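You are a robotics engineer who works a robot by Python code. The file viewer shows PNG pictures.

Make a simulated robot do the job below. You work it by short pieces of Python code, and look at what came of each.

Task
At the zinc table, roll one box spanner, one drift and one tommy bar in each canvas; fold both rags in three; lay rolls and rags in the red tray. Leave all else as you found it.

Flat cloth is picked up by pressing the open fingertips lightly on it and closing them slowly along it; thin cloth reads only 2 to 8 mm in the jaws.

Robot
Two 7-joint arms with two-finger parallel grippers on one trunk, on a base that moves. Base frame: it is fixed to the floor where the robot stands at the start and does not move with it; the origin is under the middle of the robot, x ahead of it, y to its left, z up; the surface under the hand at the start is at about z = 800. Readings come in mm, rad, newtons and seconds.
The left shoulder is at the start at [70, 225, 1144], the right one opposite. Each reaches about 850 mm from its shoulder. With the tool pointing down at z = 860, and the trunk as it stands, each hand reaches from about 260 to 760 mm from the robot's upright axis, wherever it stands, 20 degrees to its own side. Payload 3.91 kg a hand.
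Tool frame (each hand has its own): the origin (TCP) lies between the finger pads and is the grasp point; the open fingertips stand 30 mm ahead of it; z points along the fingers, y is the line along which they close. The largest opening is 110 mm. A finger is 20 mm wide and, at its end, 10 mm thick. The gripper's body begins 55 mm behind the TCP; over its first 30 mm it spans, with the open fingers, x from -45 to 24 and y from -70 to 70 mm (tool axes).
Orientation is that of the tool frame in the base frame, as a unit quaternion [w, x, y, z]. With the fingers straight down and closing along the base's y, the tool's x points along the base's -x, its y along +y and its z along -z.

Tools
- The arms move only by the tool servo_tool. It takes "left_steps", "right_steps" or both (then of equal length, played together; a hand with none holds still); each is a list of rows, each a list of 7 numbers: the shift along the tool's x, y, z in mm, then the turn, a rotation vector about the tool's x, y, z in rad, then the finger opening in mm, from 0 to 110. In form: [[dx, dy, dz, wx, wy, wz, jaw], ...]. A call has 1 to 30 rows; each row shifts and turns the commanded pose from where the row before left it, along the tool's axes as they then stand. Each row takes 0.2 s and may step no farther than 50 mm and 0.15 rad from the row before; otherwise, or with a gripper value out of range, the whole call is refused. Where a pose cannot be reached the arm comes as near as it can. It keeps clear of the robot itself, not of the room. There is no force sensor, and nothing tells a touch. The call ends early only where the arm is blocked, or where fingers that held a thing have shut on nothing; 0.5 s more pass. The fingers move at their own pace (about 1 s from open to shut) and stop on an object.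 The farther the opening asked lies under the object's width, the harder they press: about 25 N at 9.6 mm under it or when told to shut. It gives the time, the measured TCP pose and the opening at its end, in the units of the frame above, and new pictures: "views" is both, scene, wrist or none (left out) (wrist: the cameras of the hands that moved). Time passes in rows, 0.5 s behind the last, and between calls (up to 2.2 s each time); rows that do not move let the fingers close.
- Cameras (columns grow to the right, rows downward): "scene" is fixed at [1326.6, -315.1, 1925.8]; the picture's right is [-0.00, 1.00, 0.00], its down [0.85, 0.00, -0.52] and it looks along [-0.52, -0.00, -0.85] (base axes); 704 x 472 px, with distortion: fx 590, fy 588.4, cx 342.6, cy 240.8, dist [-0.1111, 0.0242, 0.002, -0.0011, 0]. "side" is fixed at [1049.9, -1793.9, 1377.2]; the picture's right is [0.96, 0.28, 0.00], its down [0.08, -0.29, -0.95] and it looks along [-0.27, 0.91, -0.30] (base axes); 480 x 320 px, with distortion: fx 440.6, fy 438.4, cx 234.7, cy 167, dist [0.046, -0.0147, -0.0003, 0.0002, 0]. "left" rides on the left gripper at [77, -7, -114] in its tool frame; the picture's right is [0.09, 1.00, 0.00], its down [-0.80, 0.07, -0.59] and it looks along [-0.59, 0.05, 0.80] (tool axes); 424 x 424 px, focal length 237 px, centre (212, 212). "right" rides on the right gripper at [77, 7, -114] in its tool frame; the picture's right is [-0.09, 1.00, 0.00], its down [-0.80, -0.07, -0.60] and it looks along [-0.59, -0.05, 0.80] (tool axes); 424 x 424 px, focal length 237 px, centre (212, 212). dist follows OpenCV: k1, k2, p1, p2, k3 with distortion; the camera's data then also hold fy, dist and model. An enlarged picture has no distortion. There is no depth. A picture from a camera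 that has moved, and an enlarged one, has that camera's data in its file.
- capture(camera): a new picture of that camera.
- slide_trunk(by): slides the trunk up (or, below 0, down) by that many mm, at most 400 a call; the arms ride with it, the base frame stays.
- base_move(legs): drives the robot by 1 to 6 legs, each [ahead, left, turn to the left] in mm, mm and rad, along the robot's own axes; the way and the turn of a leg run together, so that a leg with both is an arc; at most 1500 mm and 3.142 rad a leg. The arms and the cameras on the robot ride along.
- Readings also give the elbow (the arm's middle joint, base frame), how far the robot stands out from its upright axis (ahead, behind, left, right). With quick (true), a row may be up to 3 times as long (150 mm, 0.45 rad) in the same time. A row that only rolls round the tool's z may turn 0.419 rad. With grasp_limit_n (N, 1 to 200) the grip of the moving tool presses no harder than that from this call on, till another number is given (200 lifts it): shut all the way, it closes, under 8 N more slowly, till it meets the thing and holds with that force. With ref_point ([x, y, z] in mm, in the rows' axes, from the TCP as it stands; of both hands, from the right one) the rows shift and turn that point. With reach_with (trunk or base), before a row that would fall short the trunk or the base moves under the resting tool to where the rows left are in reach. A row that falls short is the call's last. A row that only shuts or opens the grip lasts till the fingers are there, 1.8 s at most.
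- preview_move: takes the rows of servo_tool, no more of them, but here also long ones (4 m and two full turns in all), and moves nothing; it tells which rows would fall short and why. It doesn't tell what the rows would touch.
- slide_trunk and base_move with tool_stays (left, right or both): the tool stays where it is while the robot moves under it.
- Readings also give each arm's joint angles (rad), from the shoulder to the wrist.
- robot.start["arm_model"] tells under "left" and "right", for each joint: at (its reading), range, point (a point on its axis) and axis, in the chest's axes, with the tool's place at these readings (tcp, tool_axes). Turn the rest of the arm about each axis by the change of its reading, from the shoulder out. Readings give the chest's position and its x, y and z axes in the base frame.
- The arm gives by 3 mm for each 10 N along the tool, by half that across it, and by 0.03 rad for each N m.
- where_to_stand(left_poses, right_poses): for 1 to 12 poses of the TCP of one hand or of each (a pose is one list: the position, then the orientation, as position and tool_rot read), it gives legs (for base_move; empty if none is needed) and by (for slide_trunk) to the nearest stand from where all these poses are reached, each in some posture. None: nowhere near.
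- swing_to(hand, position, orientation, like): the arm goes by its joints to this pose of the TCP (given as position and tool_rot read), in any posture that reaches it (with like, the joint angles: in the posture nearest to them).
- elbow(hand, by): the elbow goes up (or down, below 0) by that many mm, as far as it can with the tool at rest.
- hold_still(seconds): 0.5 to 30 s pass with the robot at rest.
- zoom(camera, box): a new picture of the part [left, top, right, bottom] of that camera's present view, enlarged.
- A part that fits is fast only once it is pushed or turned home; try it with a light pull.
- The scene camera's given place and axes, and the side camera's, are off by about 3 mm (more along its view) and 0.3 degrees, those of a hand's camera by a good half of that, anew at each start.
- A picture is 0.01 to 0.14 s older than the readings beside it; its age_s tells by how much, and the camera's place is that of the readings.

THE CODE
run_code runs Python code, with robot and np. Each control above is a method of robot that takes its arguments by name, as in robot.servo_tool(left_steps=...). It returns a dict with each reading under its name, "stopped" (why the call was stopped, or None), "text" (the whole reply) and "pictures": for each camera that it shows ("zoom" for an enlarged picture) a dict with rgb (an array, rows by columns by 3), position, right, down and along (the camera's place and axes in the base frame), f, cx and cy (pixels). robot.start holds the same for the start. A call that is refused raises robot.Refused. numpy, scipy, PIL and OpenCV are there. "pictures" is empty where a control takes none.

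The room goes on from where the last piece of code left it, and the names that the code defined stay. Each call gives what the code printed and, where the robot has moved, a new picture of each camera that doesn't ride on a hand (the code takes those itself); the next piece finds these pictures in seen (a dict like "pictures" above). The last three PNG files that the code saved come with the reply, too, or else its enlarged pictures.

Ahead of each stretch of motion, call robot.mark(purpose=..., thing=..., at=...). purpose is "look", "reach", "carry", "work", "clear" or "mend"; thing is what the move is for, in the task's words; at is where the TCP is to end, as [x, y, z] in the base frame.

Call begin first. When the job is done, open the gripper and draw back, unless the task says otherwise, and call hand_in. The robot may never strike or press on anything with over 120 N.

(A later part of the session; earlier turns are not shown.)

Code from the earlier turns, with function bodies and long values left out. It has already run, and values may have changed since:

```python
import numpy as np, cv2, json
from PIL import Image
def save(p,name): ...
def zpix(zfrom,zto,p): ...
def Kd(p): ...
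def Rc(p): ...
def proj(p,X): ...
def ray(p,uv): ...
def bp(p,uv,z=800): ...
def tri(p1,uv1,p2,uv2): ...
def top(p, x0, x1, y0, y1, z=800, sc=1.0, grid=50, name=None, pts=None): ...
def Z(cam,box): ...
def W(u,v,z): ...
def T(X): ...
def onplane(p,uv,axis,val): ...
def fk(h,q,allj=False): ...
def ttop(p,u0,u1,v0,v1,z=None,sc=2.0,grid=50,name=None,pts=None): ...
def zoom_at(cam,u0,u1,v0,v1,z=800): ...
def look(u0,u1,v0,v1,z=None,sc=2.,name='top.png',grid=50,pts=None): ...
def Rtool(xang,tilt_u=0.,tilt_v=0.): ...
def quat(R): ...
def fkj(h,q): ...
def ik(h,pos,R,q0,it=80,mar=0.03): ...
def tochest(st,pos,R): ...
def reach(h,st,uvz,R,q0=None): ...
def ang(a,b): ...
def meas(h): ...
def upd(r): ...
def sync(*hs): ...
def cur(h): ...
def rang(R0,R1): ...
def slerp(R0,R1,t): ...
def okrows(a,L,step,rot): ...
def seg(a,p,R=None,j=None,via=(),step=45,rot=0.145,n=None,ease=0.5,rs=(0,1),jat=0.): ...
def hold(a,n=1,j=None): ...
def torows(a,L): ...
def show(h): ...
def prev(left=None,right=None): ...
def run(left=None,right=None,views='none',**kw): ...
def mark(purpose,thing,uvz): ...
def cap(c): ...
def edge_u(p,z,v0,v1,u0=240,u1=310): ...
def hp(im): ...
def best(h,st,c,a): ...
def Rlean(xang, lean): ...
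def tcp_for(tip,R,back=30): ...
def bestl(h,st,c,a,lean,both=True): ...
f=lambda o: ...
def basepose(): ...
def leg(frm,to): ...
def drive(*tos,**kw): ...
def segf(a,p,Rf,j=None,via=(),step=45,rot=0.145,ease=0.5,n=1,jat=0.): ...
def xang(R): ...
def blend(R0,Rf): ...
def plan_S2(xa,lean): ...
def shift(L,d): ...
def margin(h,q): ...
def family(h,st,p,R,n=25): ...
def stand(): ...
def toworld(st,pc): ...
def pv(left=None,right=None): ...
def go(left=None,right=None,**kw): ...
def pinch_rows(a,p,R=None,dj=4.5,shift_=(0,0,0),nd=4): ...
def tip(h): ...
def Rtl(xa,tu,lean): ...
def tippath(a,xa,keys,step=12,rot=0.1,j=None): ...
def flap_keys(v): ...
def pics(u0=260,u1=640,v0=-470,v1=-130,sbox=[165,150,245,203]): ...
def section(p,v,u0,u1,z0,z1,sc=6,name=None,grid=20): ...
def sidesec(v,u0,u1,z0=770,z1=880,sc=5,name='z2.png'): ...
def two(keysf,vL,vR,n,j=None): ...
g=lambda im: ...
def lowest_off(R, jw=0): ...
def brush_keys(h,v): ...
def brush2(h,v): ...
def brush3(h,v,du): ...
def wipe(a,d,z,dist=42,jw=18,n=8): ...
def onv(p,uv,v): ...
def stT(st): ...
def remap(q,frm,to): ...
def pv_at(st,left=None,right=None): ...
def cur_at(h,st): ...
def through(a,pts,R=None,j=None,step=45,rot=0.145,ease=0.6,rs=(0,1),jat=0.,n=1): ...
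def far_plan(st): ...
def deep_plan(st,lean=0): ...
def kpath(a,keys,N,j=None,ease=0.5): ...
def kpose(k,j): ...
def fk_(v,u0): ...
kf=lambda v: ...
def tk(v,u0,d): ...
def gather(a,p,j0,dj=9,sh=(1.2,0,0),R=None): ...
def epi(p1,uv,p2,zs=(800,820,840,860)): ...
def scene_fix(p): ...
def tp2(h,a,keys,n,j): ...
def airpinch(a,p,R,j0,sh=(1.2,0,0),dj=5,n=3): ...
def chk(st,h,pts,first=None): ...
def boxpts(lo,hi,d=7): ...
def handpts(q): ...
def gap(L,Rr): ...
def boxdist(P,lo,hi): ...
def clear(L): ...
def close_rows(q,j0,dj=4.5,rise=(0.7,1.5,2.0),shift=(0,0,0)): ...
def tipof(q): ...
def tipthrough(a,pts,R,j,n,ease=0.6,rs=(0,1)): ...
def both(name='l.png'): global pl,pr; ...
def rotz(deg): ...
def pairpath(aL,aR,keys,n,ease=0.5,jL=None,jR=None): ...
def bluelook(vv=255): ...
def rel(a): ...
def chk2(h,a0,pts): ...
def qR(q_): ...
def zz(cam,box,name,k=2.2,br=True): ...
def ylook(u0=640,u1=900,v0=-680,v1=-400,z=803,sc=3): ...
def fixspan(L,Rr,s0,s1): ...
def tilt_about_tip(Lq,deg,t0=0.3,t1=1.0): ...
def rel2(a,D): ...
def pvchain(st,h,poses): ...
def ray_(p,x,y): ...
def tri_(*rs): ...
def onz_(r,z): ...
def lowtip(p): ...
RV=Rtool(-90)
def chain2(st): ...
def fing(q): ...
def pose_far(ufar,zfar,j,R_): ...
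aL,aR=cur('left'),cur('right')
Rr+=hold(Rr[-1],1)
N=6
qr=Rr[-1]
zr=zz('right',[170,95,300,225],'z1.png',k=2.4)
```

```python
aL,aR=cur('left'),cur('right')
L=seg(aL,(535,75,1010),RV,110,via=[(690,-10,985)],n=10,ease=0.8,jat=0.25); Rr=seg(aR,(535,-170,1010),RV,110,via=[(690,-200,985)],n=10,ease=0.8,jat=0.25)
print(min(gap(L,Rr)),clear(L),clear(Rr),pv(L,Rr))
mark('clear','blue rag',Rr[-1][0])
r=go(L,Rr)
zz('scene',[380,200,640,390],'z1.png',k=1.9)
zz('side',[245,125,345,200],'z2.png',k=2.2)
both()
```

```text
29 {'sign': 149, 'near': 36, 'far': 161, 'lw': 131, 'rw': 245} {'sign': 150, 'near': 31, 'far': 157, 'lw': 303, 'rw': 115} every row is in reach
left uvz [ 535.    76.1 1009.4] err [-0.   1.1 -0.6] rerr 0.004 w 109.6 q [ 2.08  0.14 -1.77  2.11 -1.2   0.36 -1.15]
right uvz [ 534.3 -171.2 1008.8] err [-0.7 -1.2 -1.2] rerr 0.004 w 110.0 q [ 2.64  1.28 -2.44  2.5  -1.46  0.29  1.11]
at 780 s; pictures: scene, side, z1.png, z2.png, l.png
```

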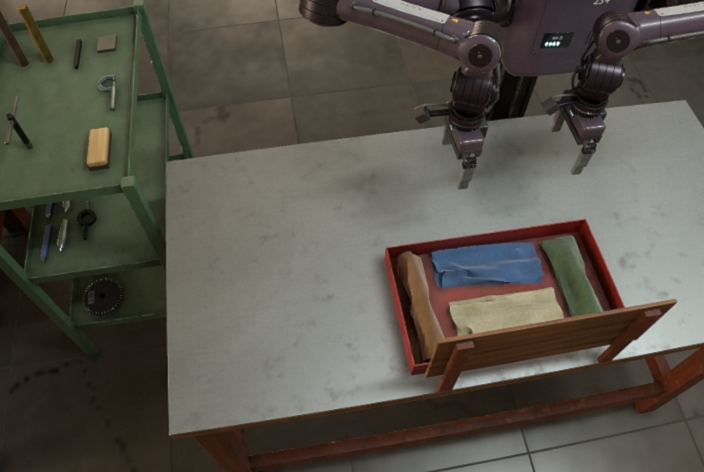

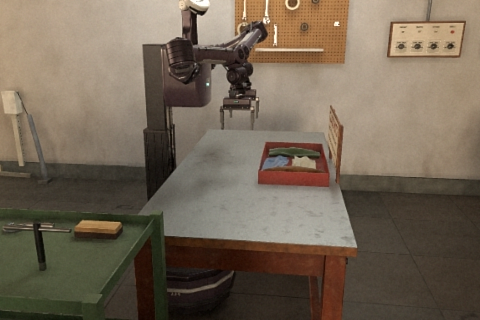

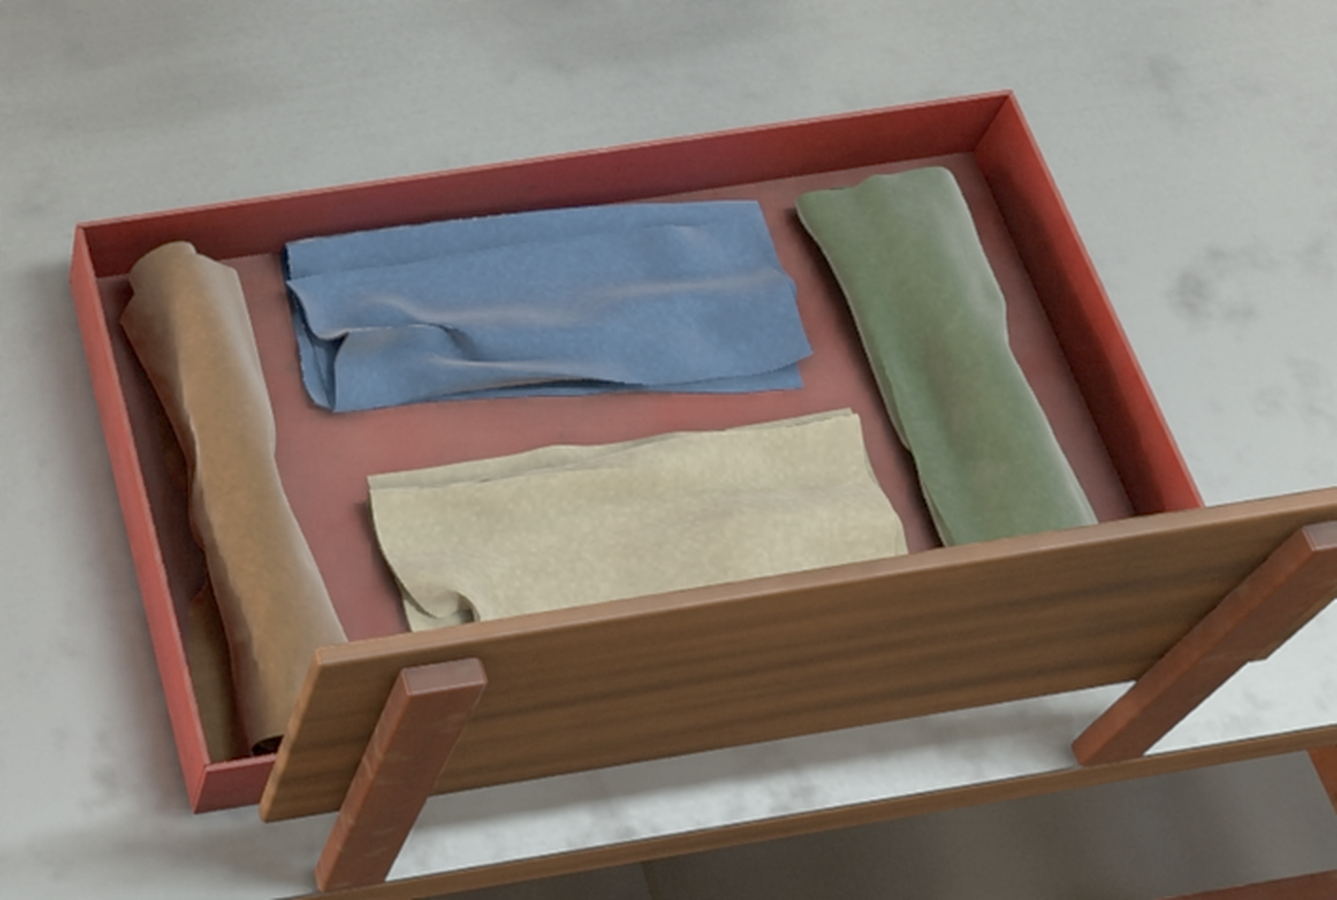

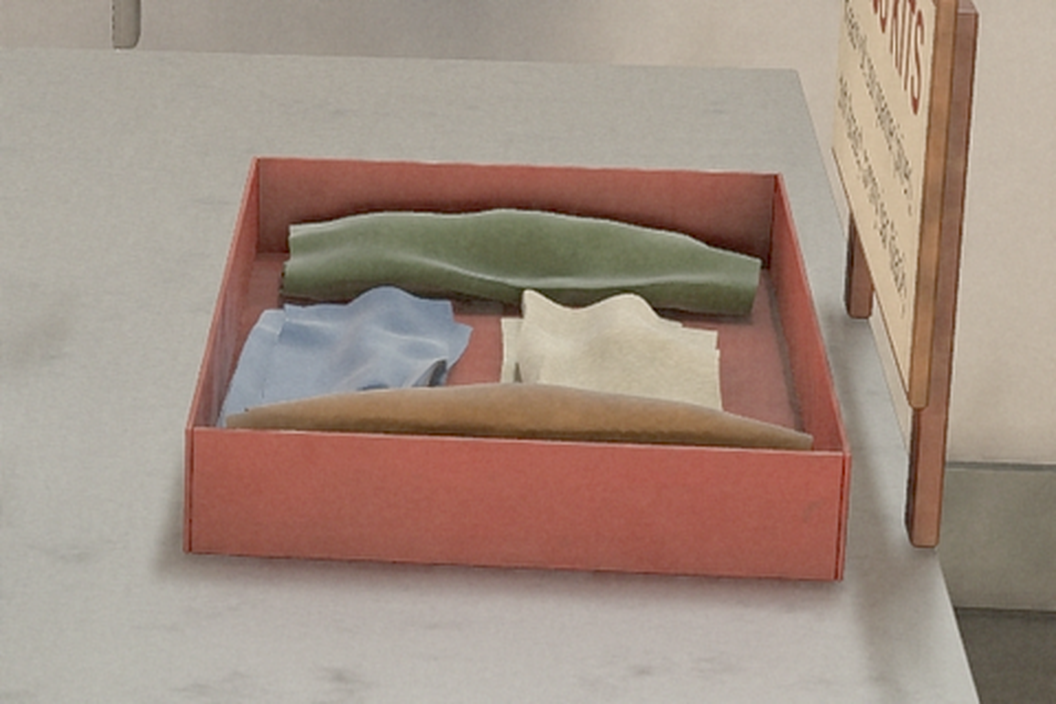

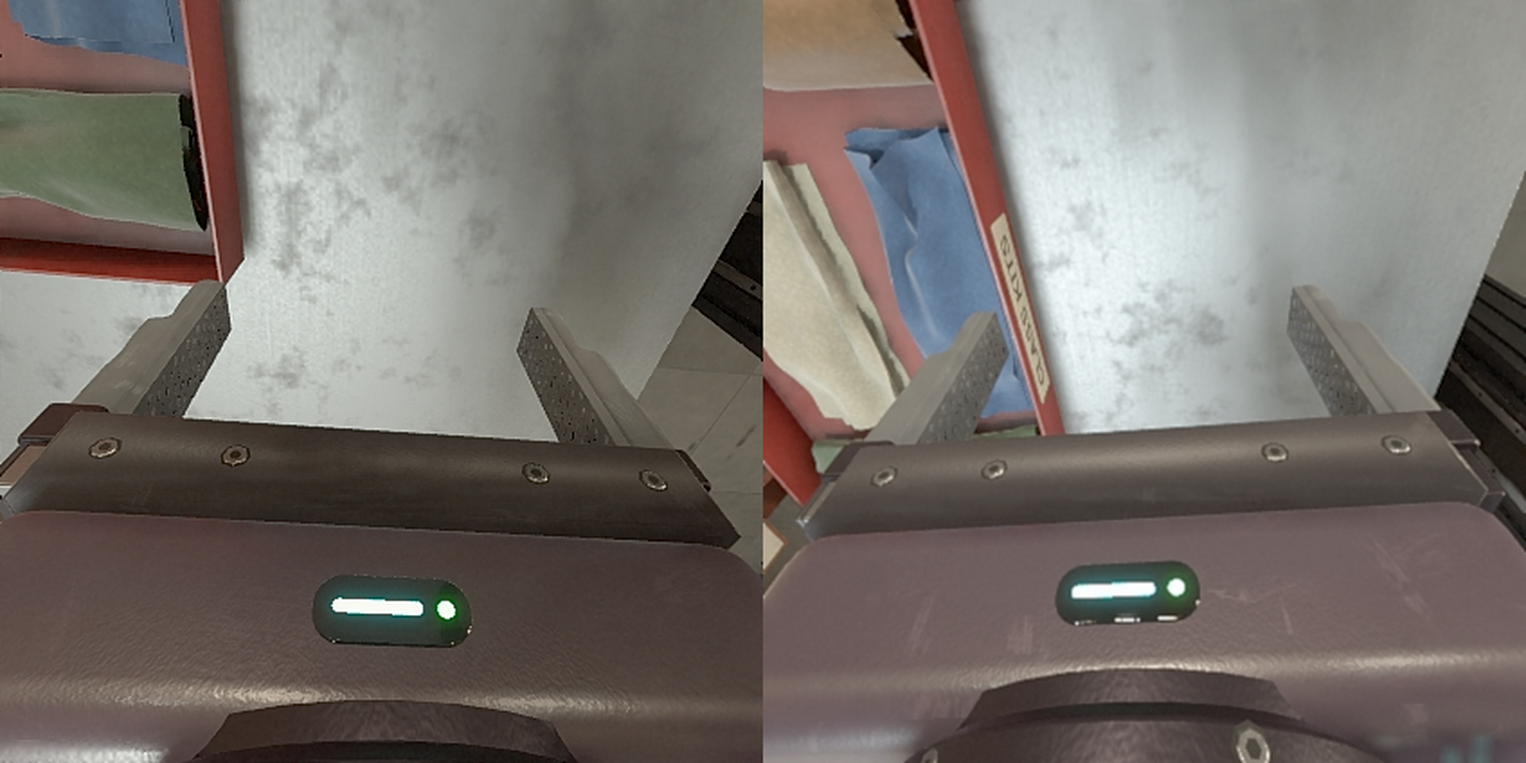

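```python
s0p=robot.start['pictures']['scene']['rgb']; s1p=cap('scene')['rgb']
Image.fromarray(np.vstack([np.asarray(s0p),np.asarray(s1p)]).astype(np.uint8)).resize((1056,1416),Image.LANCZOS).save('cmp.png')
t0p=robot.start['pictures']['side']['rgb']; t1p=cap('side')['rgb']
Image.fromarray(np.hstack([np.asarray(t0p),np.asarray(t1p)]).astype(np.uint8)).resize((1536,512),Image.LANCZOS).save('cmp2.png')
```

```text
at 780 s; pictures: cmp.png, cmp2.png
```

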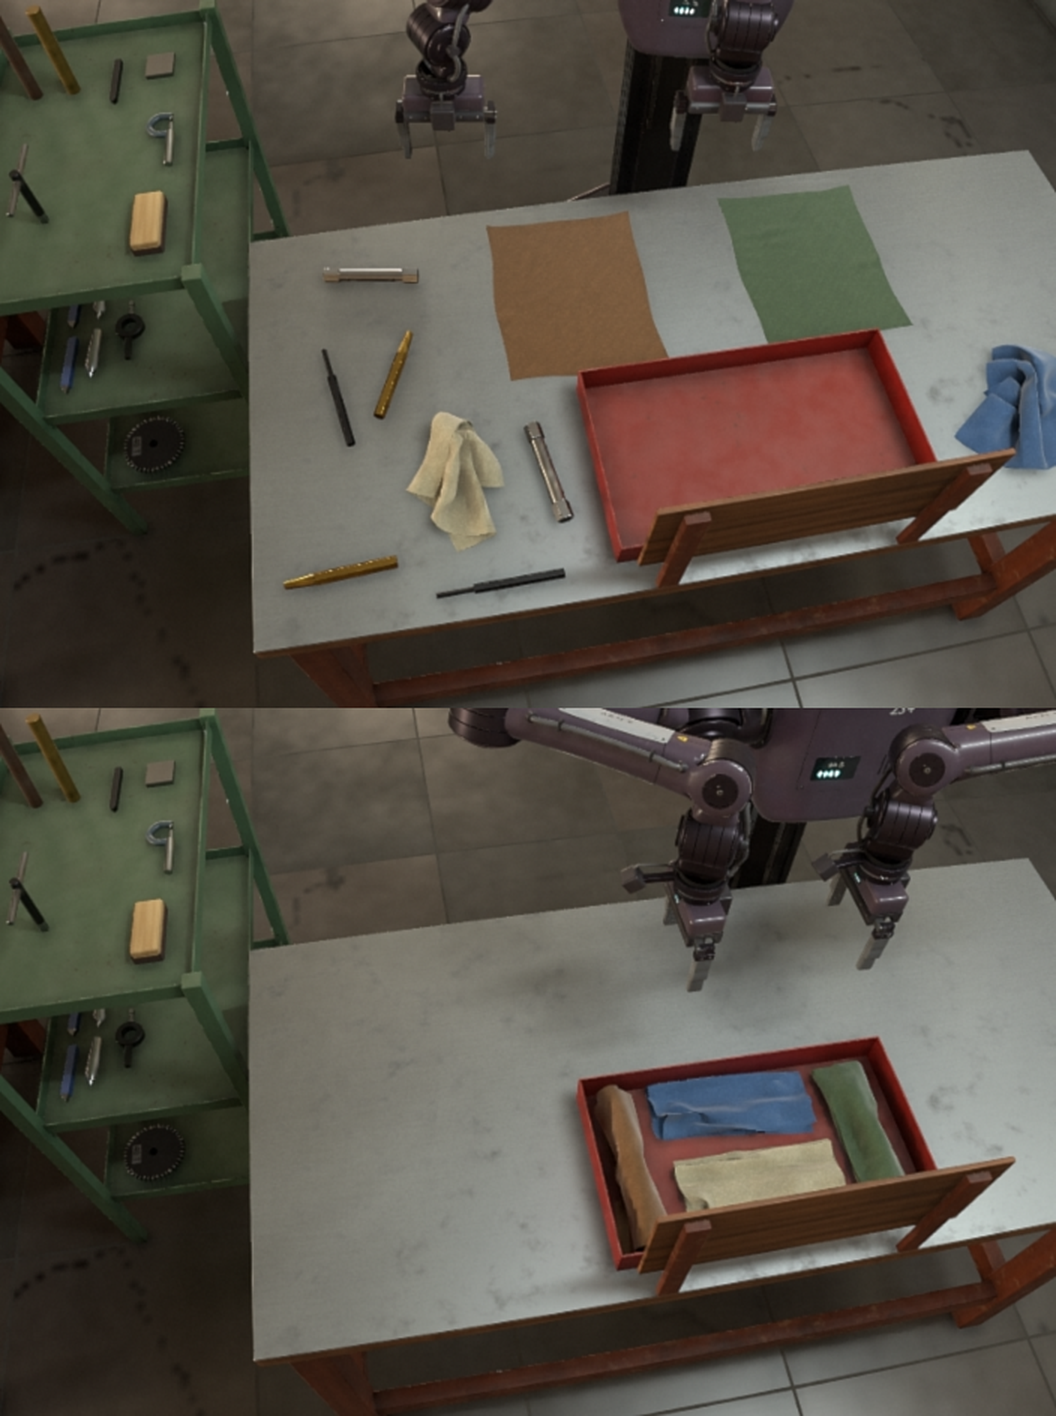

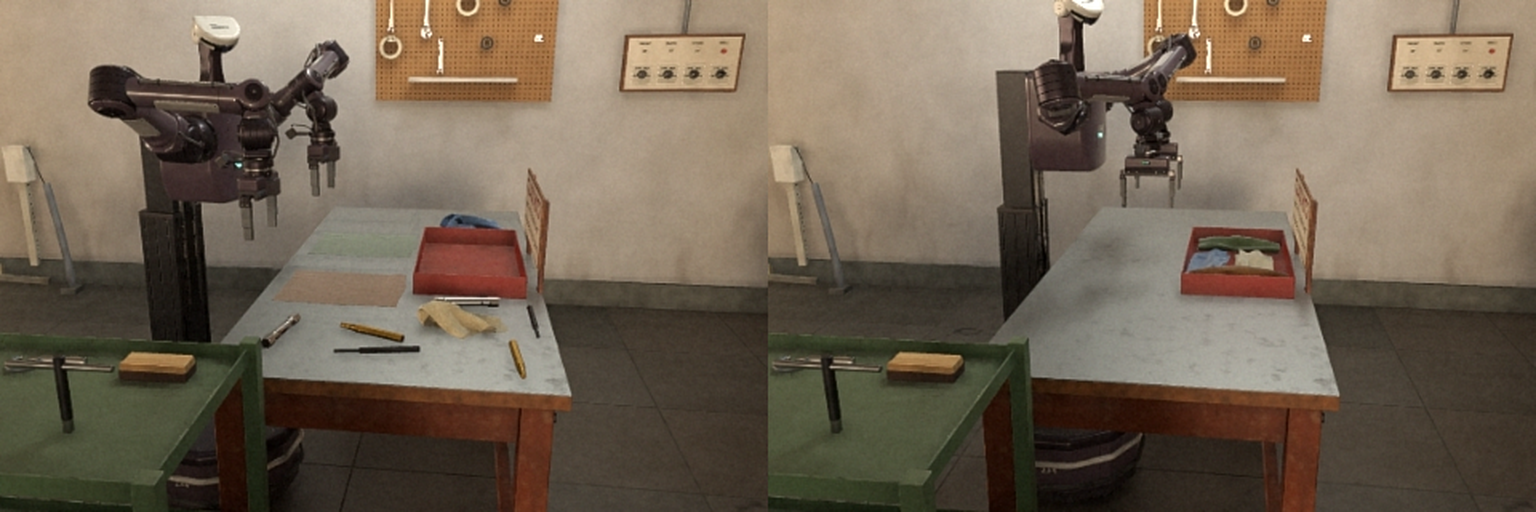

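Request:
hand_in()

```text
Handed in.
```

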